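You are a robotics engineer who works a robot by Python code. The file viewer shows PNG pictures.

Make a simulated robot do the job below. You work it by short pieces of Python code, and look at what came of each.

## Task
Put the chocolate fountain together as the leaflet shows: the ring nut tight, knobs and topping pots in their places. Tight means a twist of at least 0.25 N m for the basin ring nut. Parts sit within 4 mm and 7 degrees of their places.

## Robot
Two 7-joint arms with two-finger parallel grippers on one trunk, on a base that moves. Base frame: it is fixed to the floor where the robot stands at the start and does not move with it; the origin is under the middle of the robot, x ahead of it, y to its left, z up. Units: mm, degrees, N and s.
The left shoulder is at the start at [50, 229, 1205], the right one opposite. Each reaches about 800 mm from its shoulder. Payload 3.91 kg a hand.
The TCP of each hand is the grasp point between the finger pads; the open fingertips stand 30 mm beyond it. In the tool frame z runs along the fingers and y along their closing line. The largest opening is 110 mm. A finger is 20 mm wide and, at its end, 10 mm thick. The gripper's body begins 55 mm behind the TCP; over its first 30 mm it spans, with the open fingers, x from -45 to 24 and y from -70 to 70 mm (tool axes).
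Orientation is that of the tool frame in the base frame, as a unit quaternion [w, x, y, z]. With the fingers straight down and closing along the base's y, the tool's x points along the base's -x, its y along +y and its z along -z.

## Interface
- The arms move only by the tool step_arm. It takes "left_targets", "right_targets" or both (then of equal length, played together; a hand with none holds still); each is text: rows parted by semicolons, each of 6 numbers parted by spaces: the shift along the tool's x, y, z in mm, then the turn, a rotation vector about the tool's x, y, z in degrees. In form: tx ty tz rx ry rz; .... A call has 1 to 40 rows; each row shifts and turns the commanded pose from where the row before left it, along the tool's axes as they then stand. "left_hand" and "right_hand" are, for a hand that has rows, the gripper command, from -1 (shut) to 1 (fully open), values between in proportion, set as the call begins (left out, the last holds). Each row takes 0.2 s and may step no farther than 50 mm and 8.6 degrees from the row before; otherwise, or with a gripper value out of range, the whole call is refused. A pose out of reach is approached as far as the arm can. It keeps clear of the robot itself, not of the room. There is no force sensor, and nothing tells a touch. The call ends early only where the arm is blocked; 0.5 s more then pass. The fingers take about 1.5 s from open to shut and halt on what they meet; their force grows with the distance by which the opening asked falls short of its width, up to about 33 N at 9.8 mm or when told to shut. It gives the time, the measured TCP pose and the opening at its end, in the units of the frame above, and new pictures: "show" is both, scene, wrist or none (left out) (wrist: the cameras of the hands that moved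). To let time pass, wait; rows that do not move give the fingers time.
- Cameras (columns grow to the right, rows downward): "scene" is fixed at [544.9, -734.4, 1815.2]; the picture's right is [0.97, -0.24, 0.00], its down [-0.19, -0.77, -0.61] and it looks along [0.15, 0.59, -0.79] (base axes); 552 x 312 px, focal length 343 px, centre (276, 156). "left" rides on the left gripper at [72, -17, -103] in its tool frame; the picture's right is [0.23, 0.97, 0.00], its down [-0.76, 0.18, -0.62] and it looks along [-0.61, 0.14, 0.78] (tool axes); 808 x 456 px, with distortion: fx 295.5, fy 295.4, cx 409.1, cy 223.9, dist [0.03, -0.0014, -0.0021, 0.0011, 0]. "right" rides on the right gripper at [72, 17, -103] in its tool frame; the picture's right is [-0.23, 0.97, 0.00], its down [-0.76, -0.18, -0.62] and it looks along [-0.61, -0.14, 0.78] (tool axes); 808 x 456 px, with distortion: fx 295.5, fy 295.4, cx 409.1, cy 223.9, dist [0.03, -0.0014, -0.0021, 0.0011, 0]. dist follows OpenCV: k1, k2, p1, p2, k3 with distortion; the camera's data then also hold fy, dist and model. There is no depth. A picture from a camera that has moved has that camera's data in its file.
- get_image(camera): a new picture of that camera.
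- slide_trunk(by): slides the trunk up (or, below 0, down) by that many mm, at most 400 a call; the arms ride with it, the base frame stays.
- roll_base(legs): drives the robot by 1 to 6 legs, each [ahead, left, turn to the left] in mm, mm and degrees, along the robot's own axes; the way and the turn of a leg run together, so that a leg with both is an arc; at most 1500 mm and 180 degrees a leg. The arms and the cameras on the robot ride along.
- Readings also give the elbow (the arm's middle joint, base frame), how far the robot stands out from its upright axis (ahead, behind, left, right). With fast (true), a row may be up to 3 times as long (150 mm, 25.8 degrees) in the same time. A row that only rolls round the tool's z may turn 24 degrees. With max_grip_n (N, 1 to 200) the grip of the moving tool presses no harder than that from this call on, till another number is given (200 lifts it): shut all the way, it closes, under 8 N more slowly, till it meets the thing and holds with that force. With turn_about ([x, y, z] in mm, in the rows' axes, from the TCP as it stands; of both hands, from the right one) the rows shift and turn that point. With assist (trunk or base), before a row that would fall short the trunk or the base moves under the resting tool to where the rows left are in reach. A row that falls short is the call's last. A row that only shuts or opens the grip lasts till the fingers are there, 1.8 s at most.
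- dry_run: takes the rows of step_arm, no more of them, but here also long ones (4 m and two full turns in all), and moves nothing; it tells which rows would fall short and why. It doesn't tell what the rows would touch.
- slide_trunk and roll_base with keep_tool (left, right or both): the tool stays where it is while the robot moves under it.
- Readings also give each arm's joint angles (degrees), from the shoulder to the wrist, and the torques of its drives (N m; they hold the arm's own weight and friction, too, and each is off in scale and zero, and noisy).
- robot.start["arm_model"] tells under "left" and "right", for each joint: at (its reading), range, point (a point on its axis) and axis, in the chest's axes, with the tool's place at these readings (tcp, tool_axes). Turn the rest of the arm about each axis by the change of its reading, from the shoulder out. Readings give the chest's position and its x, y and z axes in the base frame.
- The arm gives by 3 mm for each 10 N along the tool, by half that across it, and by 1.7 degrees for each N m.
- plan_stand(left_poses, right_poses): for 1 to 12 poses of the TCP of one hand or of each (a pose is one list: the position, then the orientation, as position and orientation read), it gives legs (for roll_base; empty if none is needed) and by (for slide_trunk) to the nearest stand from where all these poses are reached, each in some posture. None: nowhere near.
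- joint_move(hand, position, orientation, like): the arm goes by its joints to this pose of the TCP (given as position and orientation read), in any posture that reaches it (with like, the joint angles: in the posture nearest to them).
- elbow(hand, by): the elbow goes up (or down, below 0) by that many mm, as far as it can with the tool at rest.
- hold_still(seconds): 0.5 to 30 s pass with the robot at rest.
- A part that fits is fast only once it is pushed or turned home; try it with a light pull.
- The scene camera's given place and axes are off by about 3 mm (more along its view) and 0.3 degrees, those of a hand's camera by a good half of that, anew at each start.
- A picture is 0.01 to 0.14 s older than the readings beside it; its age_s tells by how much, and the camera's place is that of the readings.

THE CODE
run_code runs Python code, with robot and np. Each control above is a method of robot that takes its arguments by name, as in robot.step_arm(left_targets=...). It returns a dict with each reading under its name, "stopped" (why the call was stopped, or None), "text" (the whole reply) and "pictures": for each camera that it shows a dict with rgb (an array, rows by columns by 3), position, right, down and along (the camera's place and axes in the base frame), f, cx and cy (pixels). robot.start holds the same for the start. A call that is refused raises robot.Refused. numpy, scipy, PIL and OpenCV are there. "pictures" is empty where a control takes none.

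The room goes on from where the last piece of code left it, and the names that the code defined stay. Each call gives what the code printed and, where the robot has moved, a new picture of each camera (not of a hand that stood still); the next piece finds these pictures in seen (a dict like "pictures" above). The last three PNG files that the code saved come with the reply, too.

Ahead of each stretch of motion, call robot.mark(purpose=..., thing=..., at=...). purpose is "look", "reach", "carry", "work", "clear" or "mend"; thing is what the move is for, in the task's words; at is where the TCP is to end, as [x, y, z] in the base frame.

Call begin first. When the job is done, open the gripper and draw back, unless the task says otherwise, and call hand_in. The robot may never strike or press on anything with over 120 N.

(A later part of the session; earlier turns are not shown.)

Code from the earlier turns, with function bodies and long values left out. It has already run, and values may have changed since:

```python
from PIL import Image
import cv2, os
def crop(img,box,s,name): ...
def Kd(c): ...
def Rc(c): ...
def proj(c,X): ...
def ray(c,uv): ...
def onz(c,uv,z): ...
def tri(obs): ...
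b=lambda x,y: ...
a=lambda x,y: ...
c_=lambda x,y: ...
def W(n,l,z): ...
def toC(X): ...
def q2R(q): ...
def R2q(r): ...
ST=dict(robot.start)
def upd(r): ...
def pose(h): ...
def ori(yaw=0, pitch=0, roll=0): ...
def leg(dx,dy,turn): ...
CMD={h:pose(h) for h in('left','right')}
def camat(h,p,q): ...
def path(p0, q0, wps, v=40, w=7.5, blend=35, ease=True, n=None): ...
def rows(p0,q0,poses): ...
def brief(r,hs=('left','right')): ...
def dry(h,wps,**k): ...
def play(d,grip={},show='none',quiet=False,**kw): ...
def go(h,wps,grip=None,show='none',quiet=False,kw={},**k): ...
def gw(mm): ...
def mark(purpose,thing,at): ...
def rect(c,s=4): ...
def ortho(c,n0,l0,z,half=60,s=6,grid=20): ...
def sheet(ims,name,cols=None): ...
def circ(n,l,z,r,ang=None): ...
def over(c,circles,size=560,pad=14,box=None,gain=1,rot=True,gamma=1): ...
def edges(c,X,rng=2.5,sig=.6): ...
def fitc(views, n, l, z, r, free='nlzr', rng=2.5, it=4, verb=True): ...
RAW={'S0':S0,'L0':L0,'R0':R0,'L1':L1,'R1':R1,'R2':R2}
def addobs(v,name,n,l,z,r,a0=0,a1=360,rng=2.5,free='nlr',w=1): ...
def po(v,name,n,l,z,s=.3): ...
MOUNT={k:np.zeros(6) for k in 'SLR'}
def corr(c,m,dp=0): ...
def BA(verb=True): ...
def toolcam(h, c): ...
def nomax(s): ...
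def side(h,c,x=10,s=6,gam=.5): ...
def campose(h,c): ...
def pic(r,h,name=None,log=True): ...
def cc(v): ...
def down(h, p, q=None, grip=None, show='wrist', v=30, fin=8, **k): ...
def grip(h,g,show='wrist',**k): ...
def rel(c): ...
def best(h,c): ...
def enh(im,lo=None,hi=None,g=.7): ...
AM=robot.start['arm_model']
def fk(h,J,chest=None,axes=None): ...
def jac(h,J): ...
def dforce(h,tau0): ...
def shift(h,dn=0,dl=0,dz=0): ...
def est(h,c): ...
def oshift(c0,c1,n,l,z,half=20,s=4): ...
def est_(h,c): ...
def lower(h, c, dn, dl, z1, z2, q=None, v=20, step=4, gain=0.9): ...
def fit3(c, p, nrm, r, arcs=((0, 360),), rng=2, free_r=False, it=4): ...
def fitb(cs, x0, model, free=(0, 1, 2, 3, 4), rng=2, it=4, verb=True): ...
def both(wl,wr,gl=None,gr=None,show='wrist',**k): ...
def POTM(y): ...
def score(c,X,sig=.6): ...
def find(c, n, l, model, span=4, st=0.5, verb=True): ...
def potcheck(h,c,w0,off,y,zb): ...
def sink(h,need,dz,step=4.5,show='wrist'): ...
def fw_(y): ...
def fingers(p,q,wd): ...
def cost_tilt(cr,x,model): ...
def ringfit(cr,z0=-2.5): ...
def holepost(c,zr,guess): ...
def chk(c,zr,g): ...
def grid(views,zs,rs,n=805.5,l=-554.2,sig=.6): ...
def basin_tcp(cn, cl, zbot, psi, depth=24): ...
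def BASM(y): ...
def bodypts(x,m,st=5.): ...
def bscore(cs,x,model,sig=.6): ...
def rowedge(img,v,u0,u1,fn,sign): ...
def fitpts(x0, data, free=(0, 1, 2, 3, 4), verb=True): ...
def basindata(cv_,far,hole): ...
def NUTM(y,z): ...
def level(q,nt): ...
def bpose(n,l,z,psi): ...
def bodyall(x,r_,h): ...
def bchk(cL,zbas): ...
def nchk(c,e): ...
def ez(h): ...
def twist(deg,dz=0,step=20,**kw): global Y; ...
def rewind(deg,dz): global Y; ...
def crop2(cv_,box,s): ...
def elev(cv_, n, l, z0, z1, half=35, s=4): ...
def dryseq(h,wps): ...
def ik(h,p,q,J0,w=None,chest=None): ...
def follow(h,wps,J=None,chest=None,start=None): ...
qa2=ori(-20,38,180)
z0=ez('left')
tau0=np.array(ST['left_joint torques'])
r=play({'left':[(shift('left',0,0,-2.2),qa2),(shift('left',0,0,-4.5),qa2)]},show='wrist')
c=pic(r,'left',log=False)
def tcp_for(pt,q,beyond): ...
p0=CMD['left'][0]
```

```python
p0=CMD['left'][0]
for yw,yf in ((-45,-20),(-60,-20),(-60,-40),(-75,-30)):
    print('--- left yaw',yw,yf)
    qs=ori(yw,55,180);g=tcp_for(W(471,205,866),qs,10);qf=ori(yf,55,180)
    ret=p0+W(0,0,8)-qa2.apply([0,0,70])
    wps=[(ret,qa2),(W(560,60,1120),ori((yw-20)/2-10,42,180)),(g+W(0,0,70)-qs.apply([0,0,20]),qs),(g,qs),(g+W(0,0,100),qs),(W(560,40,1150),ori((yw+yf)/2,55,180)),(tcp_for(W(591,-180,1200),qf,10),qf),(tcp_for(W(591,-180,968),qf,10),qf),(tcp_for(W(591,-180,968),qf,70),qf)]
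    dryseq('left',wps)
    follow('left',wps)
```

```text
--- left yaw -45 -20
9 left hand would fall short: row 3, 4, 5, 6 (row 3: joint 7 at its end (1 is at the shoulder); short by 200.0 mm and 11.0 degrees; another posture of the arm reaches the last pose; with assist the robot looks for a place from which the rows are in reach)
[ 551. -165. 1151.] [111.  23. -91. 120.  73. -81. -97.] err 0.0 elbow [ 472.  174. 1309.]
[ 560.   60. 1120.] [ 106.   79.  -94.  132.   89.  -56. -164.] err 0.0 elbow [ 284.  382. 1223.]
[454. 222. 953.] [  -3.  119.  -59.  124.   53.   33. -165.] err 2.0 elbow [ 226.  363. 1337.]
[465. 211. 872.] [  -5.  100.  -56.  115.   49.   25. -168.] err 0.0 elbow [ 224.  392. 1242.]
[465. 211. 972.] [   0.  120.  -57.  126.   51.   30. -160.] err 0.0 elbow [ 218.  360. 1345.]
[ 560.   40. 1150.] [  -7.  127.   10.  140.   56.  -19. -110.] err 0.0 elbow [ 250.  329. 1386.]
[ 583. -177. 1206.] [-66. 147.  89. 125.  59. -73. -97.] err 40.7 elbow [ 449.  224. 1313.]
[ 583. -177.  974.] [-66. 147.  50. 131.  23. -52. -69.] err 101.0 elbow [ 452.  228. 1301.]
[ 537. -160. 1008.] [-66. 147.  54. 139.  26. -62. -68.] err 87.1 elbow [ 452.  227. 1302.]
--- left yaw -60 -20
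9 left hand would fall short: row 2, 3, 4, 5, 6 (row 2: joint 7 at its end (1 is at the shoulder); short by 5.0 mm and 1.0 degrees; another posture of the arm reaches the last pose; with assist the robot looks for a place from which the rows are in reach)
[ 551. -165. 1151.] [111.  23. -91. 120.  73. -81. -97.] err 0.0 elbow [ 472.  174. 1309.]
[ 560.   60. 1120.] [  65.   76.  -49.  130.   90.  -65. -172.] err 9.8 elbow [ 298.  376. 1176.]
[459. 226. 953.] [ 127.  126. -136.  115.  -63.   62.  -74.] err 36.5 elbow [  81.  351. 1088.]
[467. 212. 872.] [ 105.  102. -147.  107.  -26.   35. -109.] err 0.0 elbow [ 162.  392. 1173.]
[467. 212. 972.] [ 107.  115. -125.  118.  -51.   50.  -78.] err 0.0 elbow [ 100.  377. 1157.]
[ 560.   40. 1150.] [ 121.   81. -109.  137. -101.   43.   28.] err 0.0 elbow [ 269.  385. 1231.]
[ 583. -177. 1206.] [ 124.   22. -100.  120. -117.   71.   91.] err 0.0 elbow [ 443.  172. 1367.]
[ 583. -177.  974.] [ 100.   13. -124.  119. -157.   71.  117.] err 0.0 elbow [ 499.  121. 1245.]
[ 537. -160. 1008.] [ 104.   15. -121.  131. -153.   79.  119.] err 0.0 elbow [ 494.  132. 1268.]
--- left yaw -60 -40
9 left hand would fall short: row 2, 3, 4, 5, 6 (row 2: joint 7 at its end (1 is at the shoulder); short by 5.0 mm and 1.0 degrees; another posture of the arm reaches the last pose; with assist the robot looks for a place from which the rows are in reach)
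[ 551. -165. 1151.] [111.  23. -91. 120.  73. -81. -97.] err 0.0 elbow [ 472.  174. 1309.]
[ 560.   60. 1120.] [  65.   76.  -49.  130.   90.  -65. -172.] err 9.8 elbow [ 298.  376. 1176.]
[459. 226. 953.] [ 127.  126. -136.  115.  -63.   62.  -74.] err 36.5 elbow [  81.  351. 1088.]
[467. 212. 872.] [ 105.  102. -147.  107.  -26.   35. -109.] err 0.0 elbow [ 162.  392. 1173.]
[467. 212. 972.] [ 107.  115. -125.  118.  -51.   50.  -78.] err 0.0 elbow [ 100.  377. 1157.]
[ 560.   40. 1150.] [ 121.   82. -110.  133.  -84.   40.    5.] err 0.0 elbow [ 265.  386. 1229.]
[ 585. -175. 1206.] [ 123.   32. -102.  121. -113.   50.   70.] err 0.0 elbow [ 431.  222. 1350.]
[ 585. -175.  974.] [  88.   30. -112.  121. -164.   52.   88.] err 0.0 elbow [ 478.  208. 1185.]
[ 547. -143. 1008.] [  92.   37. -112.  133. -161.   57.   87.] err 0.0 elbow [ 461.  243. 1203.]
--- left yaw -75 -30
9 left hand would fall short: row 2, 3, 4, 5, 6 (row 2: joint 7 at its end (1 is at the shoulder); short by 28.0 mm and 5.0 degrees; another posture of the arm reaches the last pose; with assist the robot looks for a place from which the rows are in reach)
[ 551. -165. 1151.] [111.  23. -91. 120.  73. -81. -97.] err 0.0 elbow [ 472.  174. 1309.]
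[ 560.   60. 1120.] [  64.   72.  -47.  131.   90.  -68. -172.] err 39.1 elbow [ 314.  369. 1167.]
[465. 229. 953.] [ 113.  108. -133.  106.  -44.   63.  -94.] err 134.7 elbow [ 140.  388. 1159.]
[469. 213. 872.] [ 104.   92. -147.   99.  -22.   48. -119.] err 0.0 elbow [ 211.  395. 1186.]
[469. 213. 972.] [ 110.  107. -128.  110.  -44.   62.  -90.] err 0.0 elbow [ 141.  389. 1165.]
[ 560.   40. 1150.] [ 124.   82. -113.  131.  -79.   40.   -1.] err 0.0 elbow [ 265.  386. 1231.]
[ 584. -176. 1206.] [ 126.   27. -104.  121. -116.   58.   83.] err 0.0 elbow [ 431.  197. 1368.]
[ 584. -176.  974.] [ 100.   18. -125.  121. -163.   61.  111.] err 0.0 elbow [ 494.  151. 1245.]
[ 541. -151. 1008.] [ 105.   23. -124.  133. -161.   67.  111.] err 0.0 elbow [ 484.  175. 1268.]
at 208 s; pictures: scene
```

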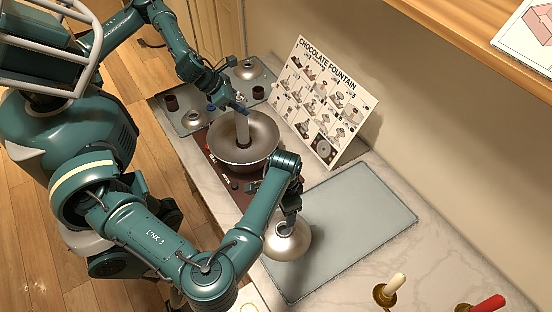

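```python
def dry2(h,wps,v=60,w=12,blend=35):
    while True:
        ps=path(*CMD[h],wps,v=v,w=w,blend=blend,ease=False)
        if len(ps)<=40: break
        v*=1.15;w*=1.15
    print(len(ps),robot.dry_run(**{h+'_targets':rows(*CMD[h],ps)})['text'])
    return ps
p0=CMD['left'][0];ret=p0+W(0,0,8)-qa2.apply([0,0,62])
for yw,pt_ in ((0,55),(-10,55),(-20,55),(-30,55),(-20,50)):
    print('--- left yaw',yw,pt_)
    yf=-20
    qs=ori(yw,pt_,180);g=tcp_for(W(471,205,868),qs,10);qf=ori(yf,pt_,180)
    wps=[(ret,qa2),(W(570,-30,1085),ori(-10,48,180)),(W(540,130,985),ori(yw/2,pt_,180)),(g+W(0,0,50),qs),(g,qs),(g+W(10,0,55),qs),(W(560,90,1010),ori(yw/2,pt_,180)),(W(590,-60,1160),qf),(tcp_for(W(591,-180,1200),qf,10),qf),(tcp_for(W(591,-180,968),qf,10),qf),(tcp_for(W(591,-180,968),qf,70),qf)]
    dry2('left',wps)
    follow('left',wps)
```

```text
--- left yaw 0 55
23 left hand would fall short: row 5, 6, 7, 8, 9, 10, 11, 12, 13, 14 (row 5: joint 4 at its end (1 is at the shoulder); short by 26.0 mm and 2.0 degrees; another posture of the arm reaches the last pose; with assist the robot looks for a place from which the rows are in reach)
[ 556. -166. 1145.] [111.  23. -91. 120.  72. -80. -97.] err 0.0 elbow [ 473.  173. 1306.]
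[ 570.  -30. 1085.] [ 104.   48. -102.  138.   46.  -79.  -90.] err 0.0 elbow [ 420.  293. 1251.]
[540. 130. 985.] [  86.   83. -117.  144.    5.  -62.  -88.] err 9.6 elbow [ 263.  387. 1190.]
[463. 205. 924.] [  73.  104. -126.  142.  -26.  -44.  -76.] err 5.6 elbow [ 151.  392. 1209.]
[463. 205. 874.] [  68.   93. -132.  134.  -38.  -50.  -63.] err 0.0 elbow [ 203.  395. 1191.]
[473. 205. 929.] [  73.  103. -124.  142.  -23.  -44.  -78.] err 0.0 elbow [ 156.  393. 1208.]
[ 560.   90. 1010.] [  84.   73. -107.  144.   14.  -72.  -88.] err 9.4 elbow [ 316.  370. 1186.]
[ 590.  -60. 1160.] [ 102.   48.  -88.  134.   51.  -74. -104.] err 2.3 elbow [ 420.  292. 1252.]
[ 583. -177. 1206.] [108.  23. -85. 120.  56. -84. -97.] err 0.0 elbow [ 476.  174. 1297.]
[ 583. -177.  974.] [  86.   20. -110.  119.   18.  -77.  -79.] err 0.0 elbow [ 495.  157. 1174.]
[ 537. -160. 1008.] [  89.   22. -108.  131.   21.  -86.  -77.] err 0.0 elbow [ 493.  166. 1190.]
--- left yaw -10 55
23 left hand would fall short: row 5, 6, 7, 8, 9, 10, 11, 12, 13, 14 (row 5: joint 4 at its end (1 is at the shoulder); short by 27.0 mm and 1.0 degrees; another posture of the arm reaches the last pose; with assist the robot looks for a place from which the rows are in reach)
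[ 556. -166. 1145.] [111.  23. -91. 120.  72. -80. -97.] err 0.0 elbow [ 473.  173. 1306.]
[ 570.  -30. 1085.] [ 104.   48. -102.  138.   46.  -79.  -90.] err 0.0 elbow [ 420.  293. 1251.]
[540. 130. 985.] [  87.   87. -117.  144.    5.  -55.  -93.] err 8.1 elbow [ 245.  391. 1192.]
[463. 206. 924.] [  77.  109. -128.  138.  -27.  -27.  -83.] err 0.0 elbow [ 121.  387. 1210.]
[463. 206. 874.] [  74.   98. -134.  131.  -46.  -35.  -63.] err 0.0 elbow [ 176.  395. 1198.]
[473. 206. 929.] [  76.  108. -124.  138.  -23.  -27.  -85.] err 0.0 elbow [ 129.  389. 1211.]
[ 560.   90. 1010.] [  87.   76. -111.  144.   14.  -65.  -92.] err 4.0 elbow [ 301.  376. 1192.]
[ 590.  -60. 1160.] [ 106.   48.  -92.  134.   52.  -73. -103.] err 1.7 elbow [ 417.  293. 1263.]
[ 583. -177. 1206.] [111.  23. -88. 120.  58. -82. -95.] err 0.0 elbow [ 471.  175. 1310.]
[ 583. -177.  974.] [  88.   19. -113.  119.   19.  -76.  -76.] err 0.0 elbow [ 497.  152. 1187.]
[ 537. -160. 1008.] [  92.   21. -111.  131.   23.  -85.  -74.] err 0.0 elbow [ 495.  161. 1204.]
--- left yaw -20 55
23 left hand would fall short: row 5, 6, 7, 8, 9, 10, 11, 12, 13, 14 (row 5: joint 4 at its end (1 is at the shoulder); short by 27.0 mm and 1.0 degrees; another posture of the arm reaches the last pose; with assist the robot looks for a place from which the rows are in reach)
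[ 556. -166. 1145.] [111.  23. -91. 120.  72. -80. -97.] err 0.0 elbow [ 473.  173. 1306.]
[ 570.  -30. 1085.] [ 104.   48. -102.  138.   46.  -79.  -90.] err 0.0 elbow [ 420.  293. 1251.]
[540. 130. 985.] [  87.   90. -117.  143.    7.  -47.  -98.] err 5.8 elbow [ 229.  393. 1193.]
[463. 208. 924.] [  82.  113. -128.  134.  -18.  -11.  -97.] err 0.0 elbow [ 102.  382. 1205.]
[463. 208. 874.] [  82.  103. -138.  127.  -57.  -19.  -59.] err 0.0 elbow [ 151.  392. 1196.]
[473. 208. 929.] [  76.  110. -122.  134.  -22.  -12.  -90.] err 0.0 elbow [ 118.  386. 1214.]
[ 560.   90. 1010.] [  87.   79. -109.  143.   15.  -57.  -97.] err 0.0 elbow [ 284.  382. 1192.]
[ 590.  -60. 1160.] [ 105.   48.  -91.  134.   52.  -73. -103.] err 0.1 elbow [ 417.  293. 1261.]
[ 583. -177. 1206.] [111.  23. -87. 120.  57. -82. -96.] err 0.0 elbow [ 472.  175. 1308.]
[ 583. -177.  974.] [  88.   19. -113.  119.   19.  -76.  -76.] err 0.0 elbow [ 496.  153. 1185.]
[ 537. -160. 1008.] [  91.   21. -110.  131.   22.  -85.  -74.] err 0.0 elbow [ 495.  162. 1202.]
--- left yaw -30 55
23 left hand would fall short: row 5, 6, 7, 8, 9, 10, 11 (row 5: joint 4 at its end (1 is at the shoulder); short by 28.0 mm and 1.0 degrees; another posture of the arm reaches the last pose; with assist the robot looks for a place from which the rows are in reach)
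[ 556. -166. 1145.] [111.  23. -91. 120.  72. -80. -97.] err 0.0 elbow [ 473.  173. 1306.]
[ 570.  -30. 1085.] [ 104.   48. -102.  138.   46.  -79.  -90.] err 0.0 elbow [ 420.  293. 1251.]
[540. 130. 985.] [  88.   92. -118.  141.   10.  -40. -104.] err 4.8 elbow [ 216.  395. 1194.]
[464. 209. 924.] [  76.  112. -121.  129.    7.    2. -125.] err 0.0 elbow [ 111.  384. 1216.]
[464. 209. 874.] [  99.  110. -147.  123.   15.    2. -140.] err 0.0 elbow [ 115.  384. 1170.]
[474. 209. 929.] [  74.  110. -117.  129.    8.    1. -124.] err 0.0 elbow [ 121.  386. 1219.]
[ 560.   90. 1010.] [  84.   82. -106.  142.   17.  -50. -104.] err 0.0 elbow [ 269.  386. 1191.]
[ 590.  -60. 1160.] [ 103.   48.  -89.  134.   52.  -74. -104.] err 0.0 elbow [ 419.  293. 1255.]
[ 583. -177. 1206.] [109.  23. -86. 120.  57. -83. -96.] err 0.0 elbow [ 475.  174. 1300.]
[ 583. -177.  974.] [  86.   19. -111.  119.   19.  -77.  -78.] err 0.0 elbow [ 495.  155. 1177.]
[ 537. -160. 1008.] [  89.   21. -109.  131.   22.  -86.  -76.] err 0.0 elbow [ 494.  165. 1194.]
--- left yaw -20 50
23 left hand would fall short: row 5, 6, 7, 8, 9 (row 5: joint 4 at its end (1 is at the shoulder); short by 10.0 mm and 0.0 degrees; another posture of the arm reaches the last pose; with assist the robot looks for a place from which the rows are in reach)
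[ 556. -166. 1145.] [111.  23. -91. 120.  72. -80. -97.] err 0.0 elbow [ 473.  173. 1306.]
[ 570.  -30. 1085.] [ 104.   48. -102.  138.   46.  -79.  -90.] err 0.0 elbow [ 420.  293. 1251.]
[540. 130. 985.] [  90.   89. -116.  142.   19.  -49. -105.] err 2.2 elbow [ 234.  393. 1194.]
[464. 208. 924.] [  81.  112. -123.  135.   14.  -14. -126.] err 0.0 elbow [ 107.  383. 1208.]
[464. 208. 874.] [  85.  104. -137.  129.  -27.  -16.  -88.] err 0.0 elbow [ 144.  391. 1194.]
[474. 208. 929.] [  79.  111. -120.  135.   16.  -15. -127.] err 0.0 elbow [ 116.  385. 1210.]
[ 560.   90. 1010.] [  90.   78. -109.  142.   25.  -58. -102.] err 0.0 elbow [ 290.  380. 1197.]
[ 590.  -60. 1160.] [ 108.   47.  -92.  131.   60.  -73. -106.] err 0.0 elbow [ 418.  288. 1273.]
[ 584. -177. 1206.] [113.  23. -88. 117.  65. -80. -98.] err 0.0 elbow [ 468.  172. 1320.]
[ 584. -177.  974.] [  91.   18. -112.  118.   27.  -73.  -78.] err 0.0 elbow [ 497.  150. 1200.]
[ 541. -162. 1013.] [  95.   21. -109.  130.   32.  -81.  -76.] err 0.0 elbow [ 494.  162. 1222.]
at 208 s; pictures: scene
```

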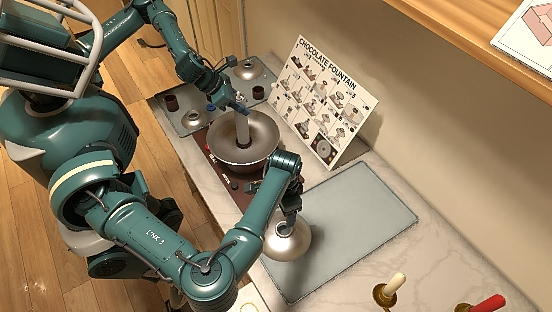

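```python
p0=CMD['left'][0];ret=W(572,-172,1182)
for yw,pt_ in ((-22,54),(-28,54)):
    print('--- left yaw',yw,pt_)
    yf=-20
    qs=ori(yw,pt_,180);g=tcp_for(W(471,205,868),qs,10);qf=ori(yf,pt_,180)
    wps=[(ret,qa2),(W(612,-40,1165),ori(-18,44,180)),(W(600,140,990),ori(-18,pt_,180)),(g+W(0,0,55),qs),(g,qs),(g+W(5,0,55),qs),(W(605,130,1000),ori(-20,pt_,180)),(W(615,-50,1195),qf),(tcp_for(W(591,-180,1200),qf,10),qf),(tcp_for(W(591,-180,968),qf,10),qf),(tcp_for(W(591,-180,968),qf,70),qf)]
    dry2('left',wps)
    follow('left',wps)
# look at the long spacer and its neighbours in stored pictures
ims=[]
for nm in ['L7','L9','L38','L39']:
    try: ims.append(ortho(cc(nm),480,200,878,half=90,s=2.6))
    except Exception as ex: print(nm,ex)
sheet(ims,'a.png')
```

```text
--- left yaw -22 54
26 every row is in reach
[ 572. -172. 1182.] [ 113.   22.  -88.  113.   77.  -81. -102.] err 0.0 elbow [ 469.  168. 1319.]
[ 612.  -40. 1165.] [ 109.   48.  -91.  124.   69.  -73. -114.] err 0.0 elbow [ 414.  291. 1277.]
[600. 140. 990.] [  88.   86. -111.  129.   26.  -33. -116.] err 0.0 elbow [ 252.  390. 1195.]
[463. 208. 929.] [  82.  114. -125.  134.    1.   -9. -116.] err 0.0 elbow [  99.  381. 1207.]
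[463. 208. 874.] [  86.  105. -140.  127.  -54.  -14.  -64.] err 0.0 elbow [ 142.  391. 1192.]
[468. 208. 929.] [  75.  111. -120.  134.  -16.  -10.  -97.] err 0.0 elbow [ 114.  385. 1218.]
[ 605.  130. 1000.] [  85.   85. -105.  129.   31.  -34. -121.] err 0.0 elbow [ 257.  389. 1194.]
[ 615.  -50. 1195.] [ 107.   49.  -87.  127.   60.  -72. -112.] err 0.0 elbow [ 413.  295. 1269.]
[ 583. -177. 1206.] [110.  23. -86. 119.  59. -82. -96.] err 0.0 elbow [ 473.  174. 1306.]
[ 583. -177.  974.] [  88.   19. -112.  119.   20.  -76.  -77.] err 0.0 elbow [ 496.  154. 1184.]
[ 538. -161. 1009.] [  91.   21. -109.  131.   24.  -85.  -75.] err 0.0 elbow [ 494.  163. 1202.]
--- left yaw -28 54
26 every row is in reach
[ 572. -172. 1182.] [ 113.   22.  -88.  113.   77.  -81. -102.] err 0.0 elbow [ 469.  168. 1319.]
[ 612.  -40. 1165.] [ 109.   48.  -91.  124.   69.  -73. -114.] err 0.0 elbow [ 414.  291. 1277.]
[600. 140. 990.] [  88.   86. -111.  129.   26.  -33. -116.] err 0.0 elbow [ 252.  390. 1195.]
[464. 209. 929.] [  75.  112. -119.  131.   21.   -2. -138.] err 0.0 elbow [ 109.  383. 1219.]
[464. 209. 874.] [  73.  102. -127.  124.  -82.  -12.  -36.] err 0.0 elbow [ 158.  393. 1206.]
[469. 209. 929.] [  66.  110. -111.  131.  -60.   -4.  -54.] err 0.0 elbow [ 127.  387. 1232.]
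[ 605.  130. 1000.] [  69.   85.  -88.  129.   32.  -34. -124.] err 0.0 elbow [ 255.  389. 1186.]
[ 615.  -50. 1195.] [  94.   47.  -72.  127.   57.  -80. -117.] err 0.0 elbow [ 427.  289. 1226.]
[ 583. -177. 1206.] [  99.   21.  -76.  119.   53.  -91. -103.] err 0.0 elbow [ 489.  165. 1255.]
[ 583. -177.  974.] [  77.   22. -101.  119.   17.  -79.  -88.] err 0.0 elbow [ 485.  169. 1133.]
[ 538. -161. 1009.] [ 79.  24. -99. 131.  20. -89. -86.] err 0.0 elbow [ 485.  177. 1146.]
at 208 s; pictures: scene, a.png
```

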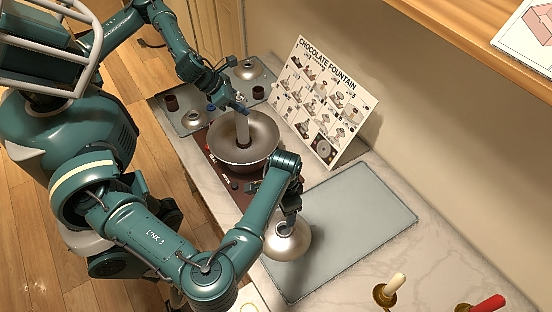

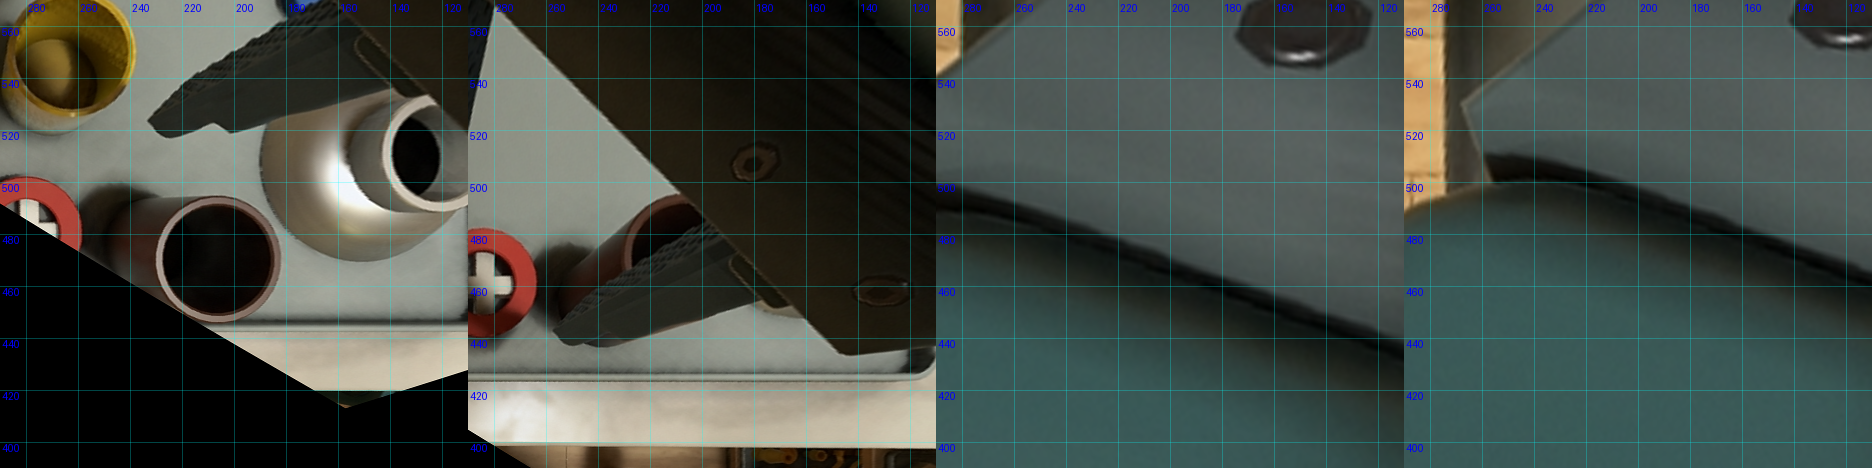

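```python
qs=ori(-17,54,180);gs=tcp_for(W(471,205,868),qs,10)
wps=[(W(572,-172,1182),qa2),(W(612,-40,1165),ori(-18,44,180)),(W(600,140,990),ori(-17,54,180)),(gs+W(0,0,45),qs)]
mark('clear','tube',W(572,-172,1182))
play({'left':[(W(591.6,-179.8,1093),qa2),(W(591.8,-180,1097.2),qa2)]},quiet=True)
r=grip('left',gw(72),show='wrist');c=pic(r,'left','L41',log=False)
xy,pp=find(c,592,-180,[(4.7,1140.5,0,360)],span=3)
f=fitc([c],592,-180.5,1123,19.8,free='nlz')
ps=dry2('left',wps+[(gs,qs)])
sheet([over(c,pp+[f],box=(355,140,130),rot=False,size=600)],'a.png')
```

```text
left C [ 593.14 -181.58 1099.7 ] err [ 1.34 -1.58  2.5 ] rot [ 0.05 -0.09  0.32] grip 72.4 J [105.3, 19.8, -96.4, 113.0, 64.8, -75.6, -97.9]
t 209.4 chest [ 133.5  -141.05 1201.4 ] stopped None
left cam-derived C [ 594.07 -180.93 1098.7 ] err [ 2.27 -0.93  1.5 ] rot [ 0.04 -0.13  0.38]
  found [ 591.41 -180.87] score 5.1
  fit n 591.4 l -180.8 z 1124.0 r 19.80 res [(66, 0.25)]
12 every row is in reach
at 209 s; pictures: scene, left, a.png
```

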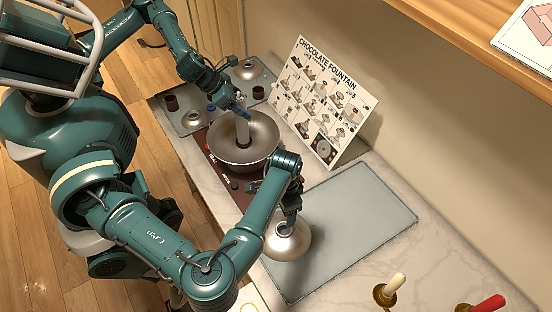

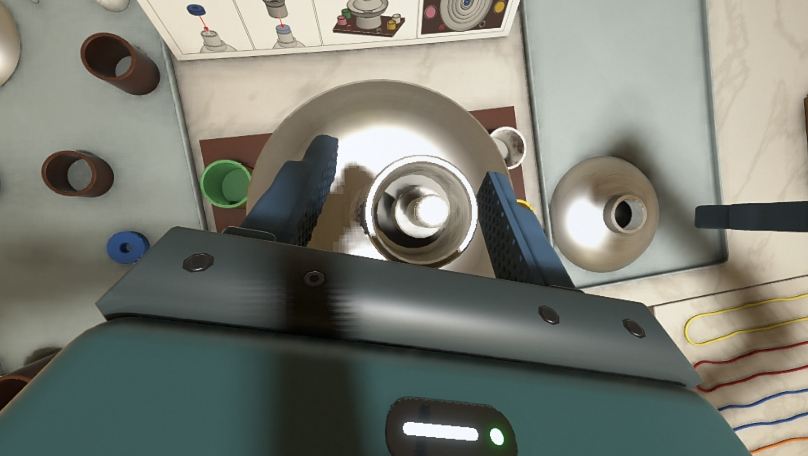

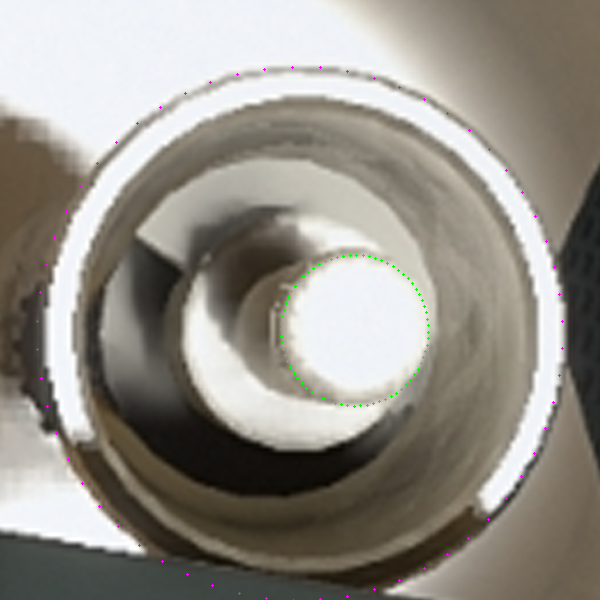

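```python
AX=np.array([591.4,-180.7])
mark('reach','long spacer',gs)
r=go('left',wps,show='wrist',v=40)
c=pic(r,'left','L42',log=False);e=est('left',c)
xy,pp=find(c,471,205,[(24.3,878,0,360),(21,878,0,360)],span=6)
f1=fitc([c],xy[0],xy[1],878,24.3,free='nlr');f2=fitc([c],xy[0],xy[1],878,21,free='nlr')
sheet([over(c,[f1,f2],size=700,pad=50,rot=False,gamma=.6)],'a.png')
```

```text
left C [459.44 206.74 920.2 ] err [-3.82 -0.62  1.32] rot [-0.11 -0.13  0.05] grip 72.4 J [83.9, 114.0, -129.9, 136.9, -12.6, -15.6, -102.3]
t 213.2 chest [ 133.76 -140.29 1197.2 ] stopped None
left cam-derived C [459.01 206.38 920.44] err [-4.26 -0.98  1.56] rot [-0.17 -0.08  0.09]
est [459.28 206.1  920.09] err [-3.98 -1.27  1.21] fk-cam [ 0.38 -1.2  -0.81]
  found [471.43 202.6 ] score 6.6
  fit n 471.7 l 202.8 z 878.0 r 24.24 res [(90, 0.23)]
  fit n 471.2 l 202.6 z 878.0 r 21.08 res [(88, 0.17)]
at 213 s; pictures: scene, left, a.png
```

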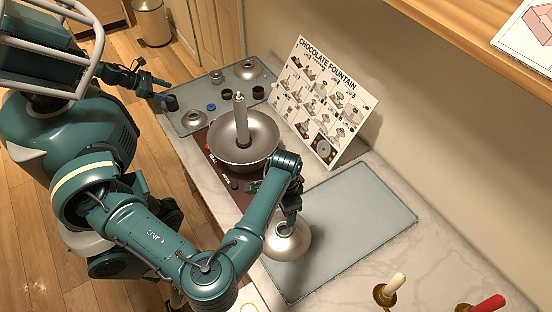

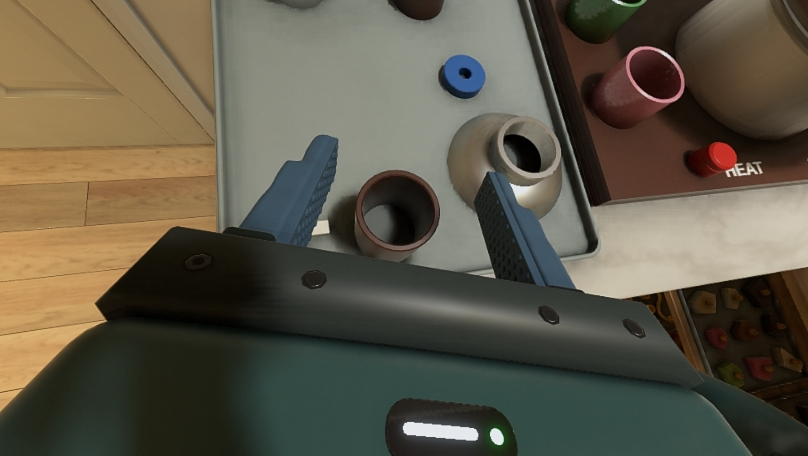

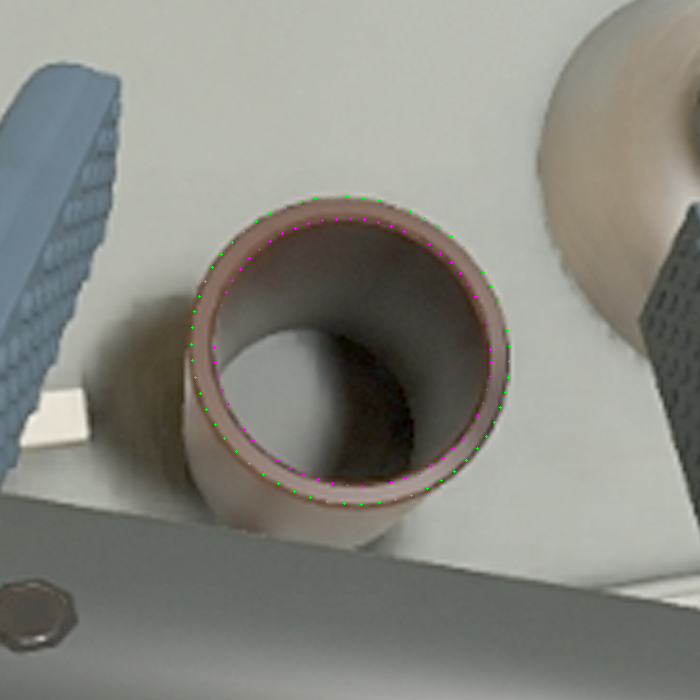

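```python
xs,_=find(c,514,94,[(26.3,858,0,360),(21,858,0,360)],span=6);fitc([c],xs[0],xs[1],858,26.3,free='nlr');fitc([c],xs[0],xs[1],858,21,free='nlr')
xb_,_=find(c,600,117,[(19,830,0,360)],span=6)
gs=tcp_for(W(471.4+1.8,202.7+.6,866),qs,10)
mark('reach','long spacer',gs)
r=down('left',gs,qs,grip=gw(64),show='wrist')
c=pic(r,'left','L43',log=False);e=est('left',c)
xy,pp=find(c,471.4,202.7,[(24.24,878,-150,150),(21.08,878,-150,150)],span=3)
f=fitc([cc('L42'),c],xy[0],xy[1],878,24.24,free='nlzr')
o=c['tq'].inv().apply(W(xy[0],xy[1],866)-c['tp']);print('axis point in tool',o)
sheet([over(c,pp,size=700,pad=70,rot=False,gamma=.6)],'a.png')
```

```text
found [515.97  93.2 ] score 5.9
  fit n 516.0 l 92.9 z 858.0 r 25.61 res [(88, 0.11)]
  fit n 516.1 l 92.9 z 858.0 r 21.38 res [(83, 0.13)]
  found [604.16 115.86] score 6.3
left C [463.74 203.88 874.  ] err [-1.72 -1.79  2.12] rot [ 0.03 -0.01  0.36] grip 64.9 J [92.2, 103.9, -148.0, 128.7, -43.9, -22.1, -72.0]
t 214.4 chest [ 133.88 -140.55 1206.5 ] stopped None
left cam-derived C [465.06 205.02 873.15] err [-0.4  -0.64  1.27] rot [0.06 0.05 0.43]
est [464.17 204.26 873.25] err [-1.29 -1.41  1.37] fk-cam [-1.35 -1.16 -0.54]
  found [473.25 203.23] score 5.7
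  fit n 469.4 l 205.6 z 887.8 r 22.28 res [(63, 0.49), (89, 0.16)]
axis point in tool [-0.85 -0.61 10.97]
at 214 s; pictures: scene, left, a.png
```

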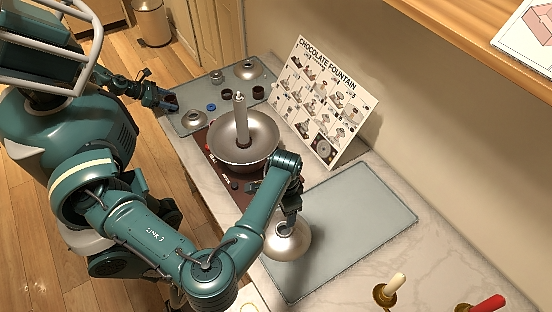

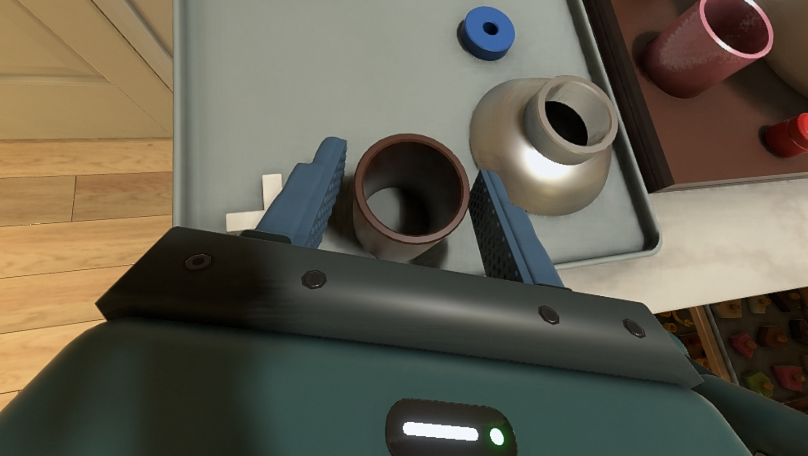

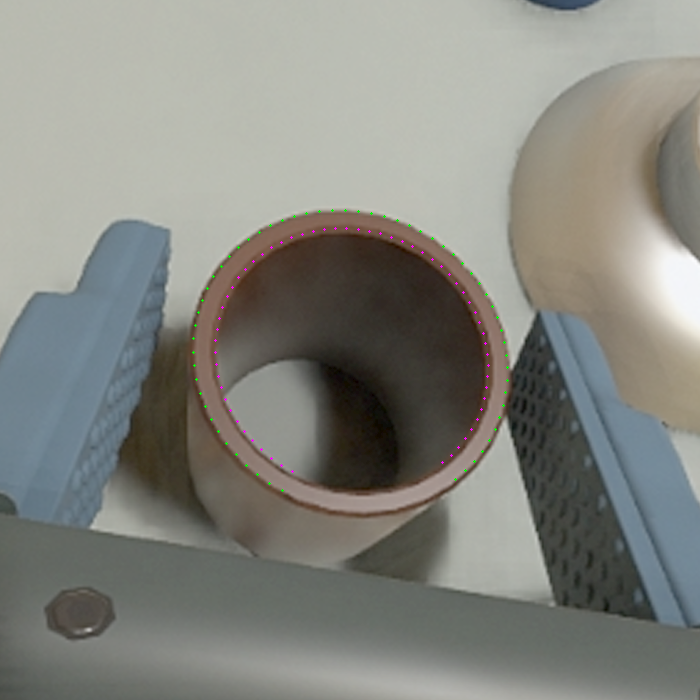

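```python
r=grip('left',-1,show='wrist');c=pic(r,'left','L44',log=False);e=est('left',c)
cr_=rel(c)
o=toC(W(473,203,821.2)-c['tp'])
for H in (57,):
    M=[(24.2,H,0,360),(20.7,H,0,360),(20.7,0,-70,70)]
    x,pp=fitb(cr_,[o[0],o[1],o[2],0,0],M,free=(0,1,2))
    x,pp=fitb(cr_,x,M)
f1=fitc([c],473,203,878,24.24,free='nlr');f2=fitc([c],473,203,878,20.8,free='nlr');f3=fitc([c],473,203,821.3,20.8,free='nlr')
sheet([over(cr_,pp,size=800,pad=25,rot=False,gamma=.6),over(c,[f1,f2,f3],size=800,pad=25,rot=False,gamma=.6)],'a.png')
```

```text
left C [463.74 203.88 874.1 ] err [-1.72 -1.79  2.22] rot [ 0.03 -0.01  0.36] grip 48.1 J [92.1, 103.8, -147.9, 128.7, -44.0, -22.2, -71.8]
t 215.4 chest [ 133.75 -140.61 1206.6 ] stopped None
left cam-derived C [465.   205.01 873.27] err [-0.46 -0.66  1.39] rot [0.03 0.04 0.46]
est [464.27 204.21 873.47] err [-1.2  -1.46  1.59] fk-cam [-0.95 -1.27 -0.23]
  body [  7.5   -2.56 -51.64   0.     0.  ] res 0.33 204
  body [  8.19  -2.87 -51.98  -0.7    0.23] res 0.3 206
  fit n 472.8 l 202.2 z 878.0 r 24.36 res [(90, 0.13)]
  fit n 472.1 l 202.1 z 878.0 r 21.17 res [(90, 0.27)]
  fit n 472.9 l 202.1 z 821.3 r 21.03 res [(49, 0.14)]
at 215 s; pictures: scene, left, a.png
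```

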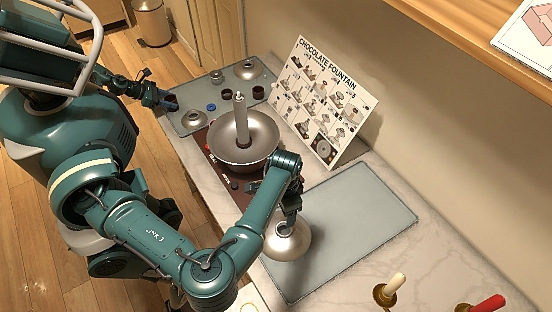

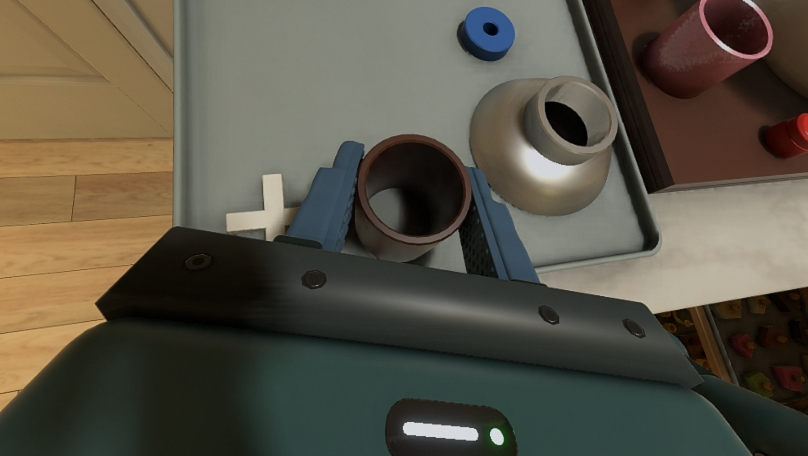

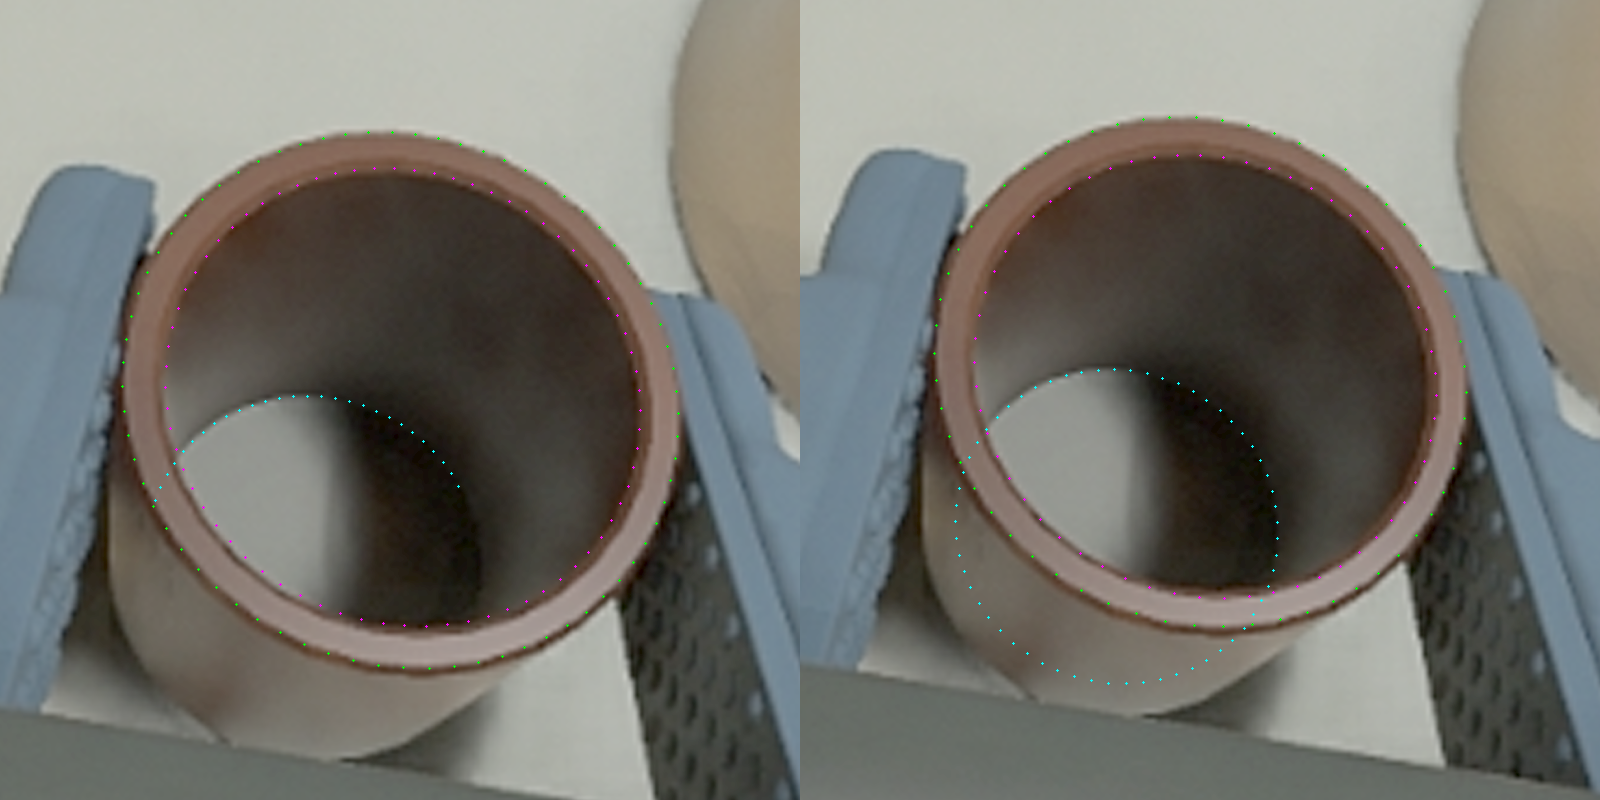

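```python
def inhand(c,foot):
    # foot centre and up axis in the tool frame
    return c['tq'].inv().apply(foot-c['tp']),c['tq'].inv().apply([0,0,1])
FT,UP=inhand(c,W(472.85,202.15,821.3))
def tcp_at(n,l,z,q): return W(n,l,z)-q.apply(FT)
qf=qs
wps=[(gs+W(5,0,60),qs),(W(605,130,1000),qs),(W(615,-50,1200),qs),(tcp_at(*AX,1160,qf),qf),(tcp_at(*AX,1128.5,qf),qf)]
dry2('left',wps+[(tcp_at(*AX,922,qf),qf)])
mark('carry','long spacer',tcp_at(*AX,924,qf))
r=go('left',wps,show='both',v=36)
c=pic(r,'left','L45',log=False);e=est('left',c)
ft=toC(c['tp']+c['tq'].apply(FT));print('foot',ft)
Image.fromarray(cv2.resize(c['rgb'][110:290,320:500],(900,900),interpolation=cv2.INTER_CUBIC)).save('a.png')
```

```text
15 every row is in reach
left C [ 586.39 -179.67 1182.5 ] err [ 2.85 -1.92  2.04] rot [ 0.03 -0.01  0.36] grip 48.1 J [100.6, 20.1, -81.7, 119.7, 50.7, -90.9, -95.9]
t 219.7 chest [ 134.18 -139.7  1202.8 ] stopped None
left cam-derived C [ 585.87 -179.13 1182.68] err [ 2.33 -1.38  2.22] rot [0.05 0.01 0.33]
est [ 586.24 -179.21 1182.21] err [ 2.7  -1.46  1.74] fk-cam [ 0.6   0.31 -1.24]
foot [ 593.74 -181.99 1130.71]
at 220 s; pictures: scene, left, a.png
```

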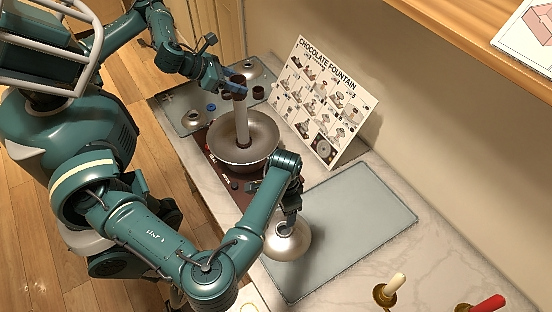

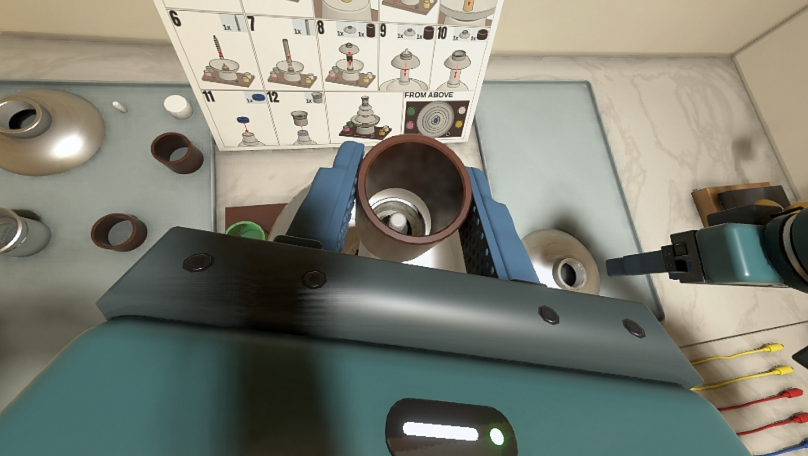

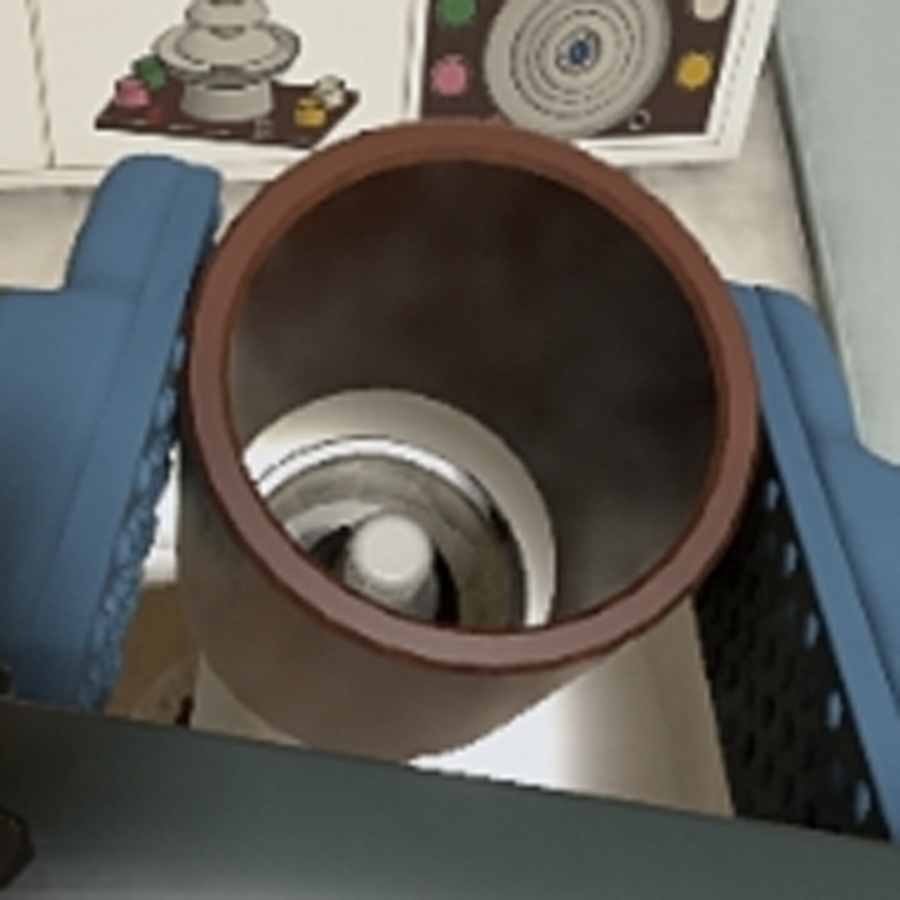

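```python
def borecheck(c,rin,H,box=(350,160,100),arc=(-110,50),rout=None):
    ft=toC(c['tp']+c['tq'].apply(FT))
    a,pa=find(c,ft[0],ft[1],[(rin,ft[2],*arc)],span=1.5,verb=False)
    t,pt_=find(c,AX[0],AX[1],[(19.6,1123.5,*arc),(17.7,1123.5,*arc)],span=3,verb=False)
    p_,pp_=find(c,AX[0],AX[1],[(4.5,1140,-120,100)],span=3,verb=False)
    print('foot model',ft,'seen',a,'tube',t,'pin',p_,'need',t-a)
    return t-a,over(c,pa+pt_+pp_,box=box,size=800,rot=False,gamma=.8)
need,im=borecheck(c,21,57)
xy,pp=find(c,ft[0],ft[1],[(24.36,ft[2]+56.7,0,360)],span=2)
sheet([im],'a.png')
```

```text
foot model [ 593.74 -181.99 1130.71] seen [ 594.03 -182.09] tube [ 591.41 -181.14] pin [ 591.41 -181.08] need [-2.61  0.95]
  found [ 593.77 -182.05] score 7.4
at 220 s; pictures: a.png
```

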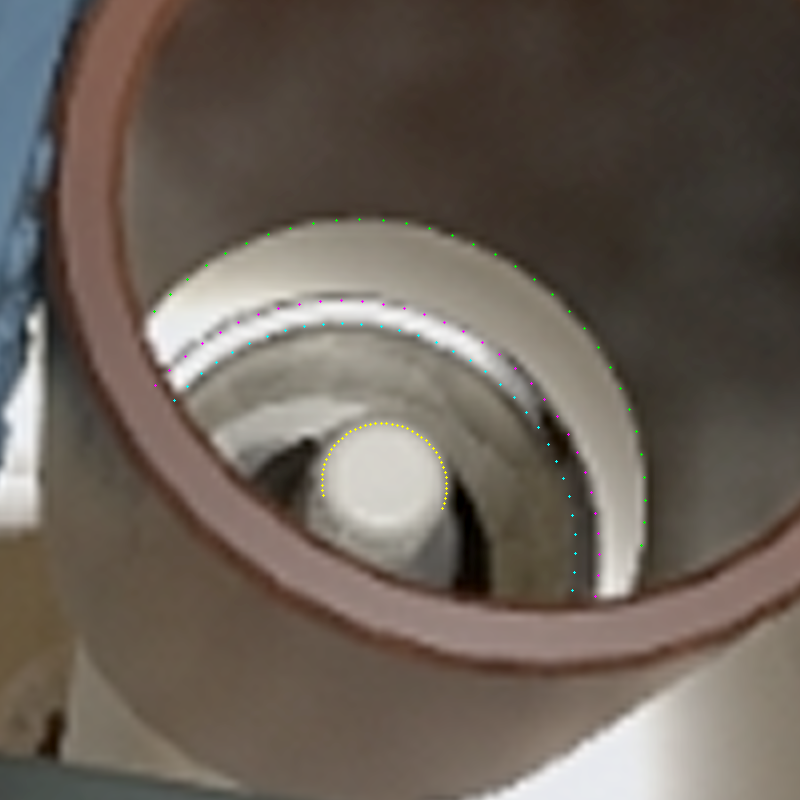

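```python
c,e=sink('left',(-2.0,0.8),14)
need,im=borecheck(c,21,57);sheet([im],'a.png')
ft=toC(c['tp']+c['tq'].apply(FT));xy,pp=find(c,ft[0],ft[1],[(24.36,ft[2]+56.7,0,360)],span=2)
```

```text
left C [ 582.83 -178.65 1167.3 ] err [ 1.29 -1.7   0.84] rot [-0.15 -0.22  0.31] grip 48.1 J [99.1, 20.4, -83.3, 121.3, 48.3, -90.7, -94.3]
t 221.0 chest [ 134.65 -139.86 1202.7 ] stopped None
left cam-derived C [ 584.67 -177.2  1167.29] err [ 3.13 -0.25  0.82] rot [-0.14 -0.18  0.42]
est [ 583.87 -177.87 1166.69] err [ 2.33 -0.92  0.23] fk-cam [-0.55 -0.57 -1.79]
hand pushes: F [-1.27 -1.52 -0.2 ] M [0.41 0.11 0.43]
foot model [ 592.71 -180.21 1115.36] seen [ 594.45 -181.96] tube [ 592.77 -180.64] pin [ 592.58 -180.26] need [-1.67  1.32]
  found [ 592.58 -180.1 ] score 7.2
at 221 s; pictures: scene, left, a.png
```

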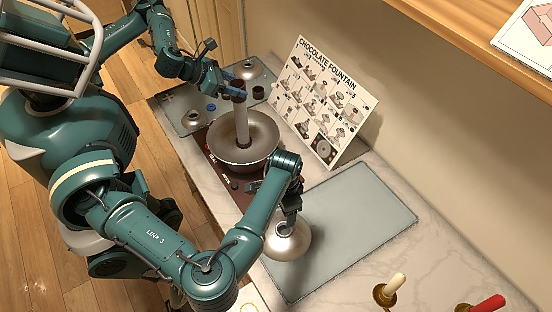

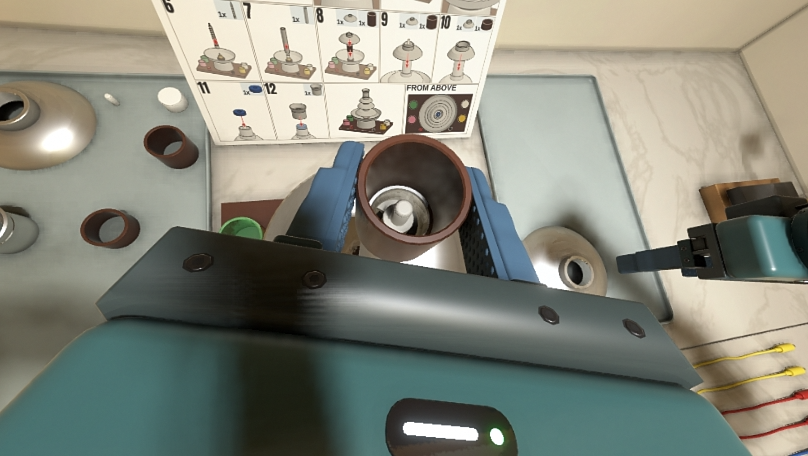

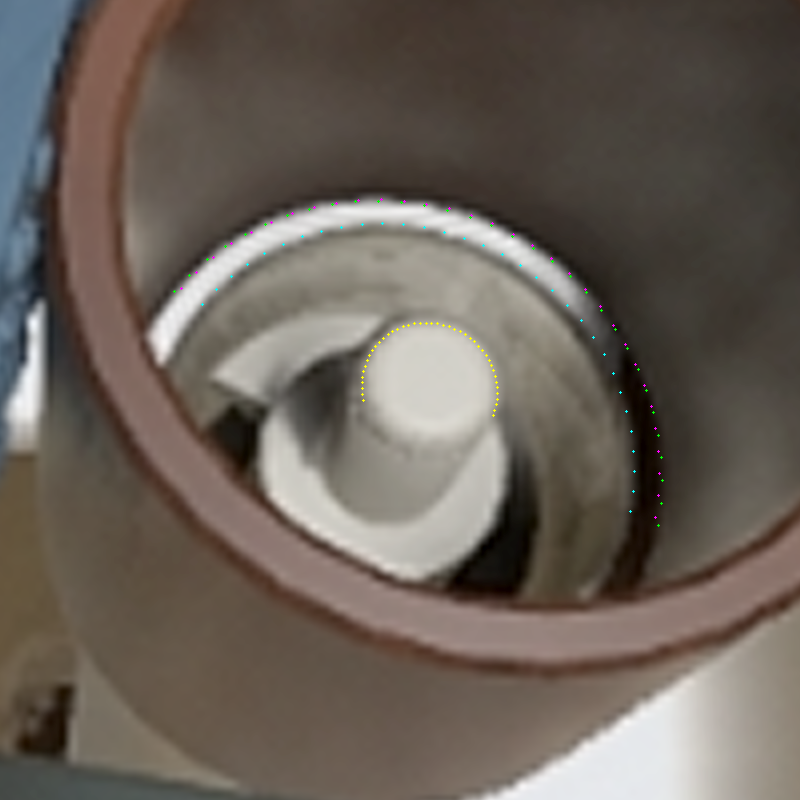

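```python
cr0=seen['right'] if 'right' in seen else RAW['R20']
cr0=RAW['R20'];A=Rc(cr0)
def boxpts(hw,hh,d0,d1):
    E=[]
    for s1 in(-1,1):
        for s2 in(-1,1):
            for t in np.linspace(0,1,12):
                E+= [[s1*hw,s2*hh,d0+(d1-d0)*t],[s1*hw,(2*t-1)*hh,d0 if s2<0 else d1],[(2*t-1)*hw,s1*hh,d0 if s2<0 else d1]]
    return cr0['position']+np.array(E)@A
ims=[over(cc(nm),[boxpts(21,21,-23,0)],size=600,pad=30,rot=False,gamma=.6) for nm in('L38','L39')]
ims.append(over(corr(seen['scene'],MOUNT['S']),[boxpts(21,21,-23,0)],size=600,pad=12,rot=False,gamma=.7))
sheet(ims,'a.png')
```

```text
at 221 s; pictures: a.png
```

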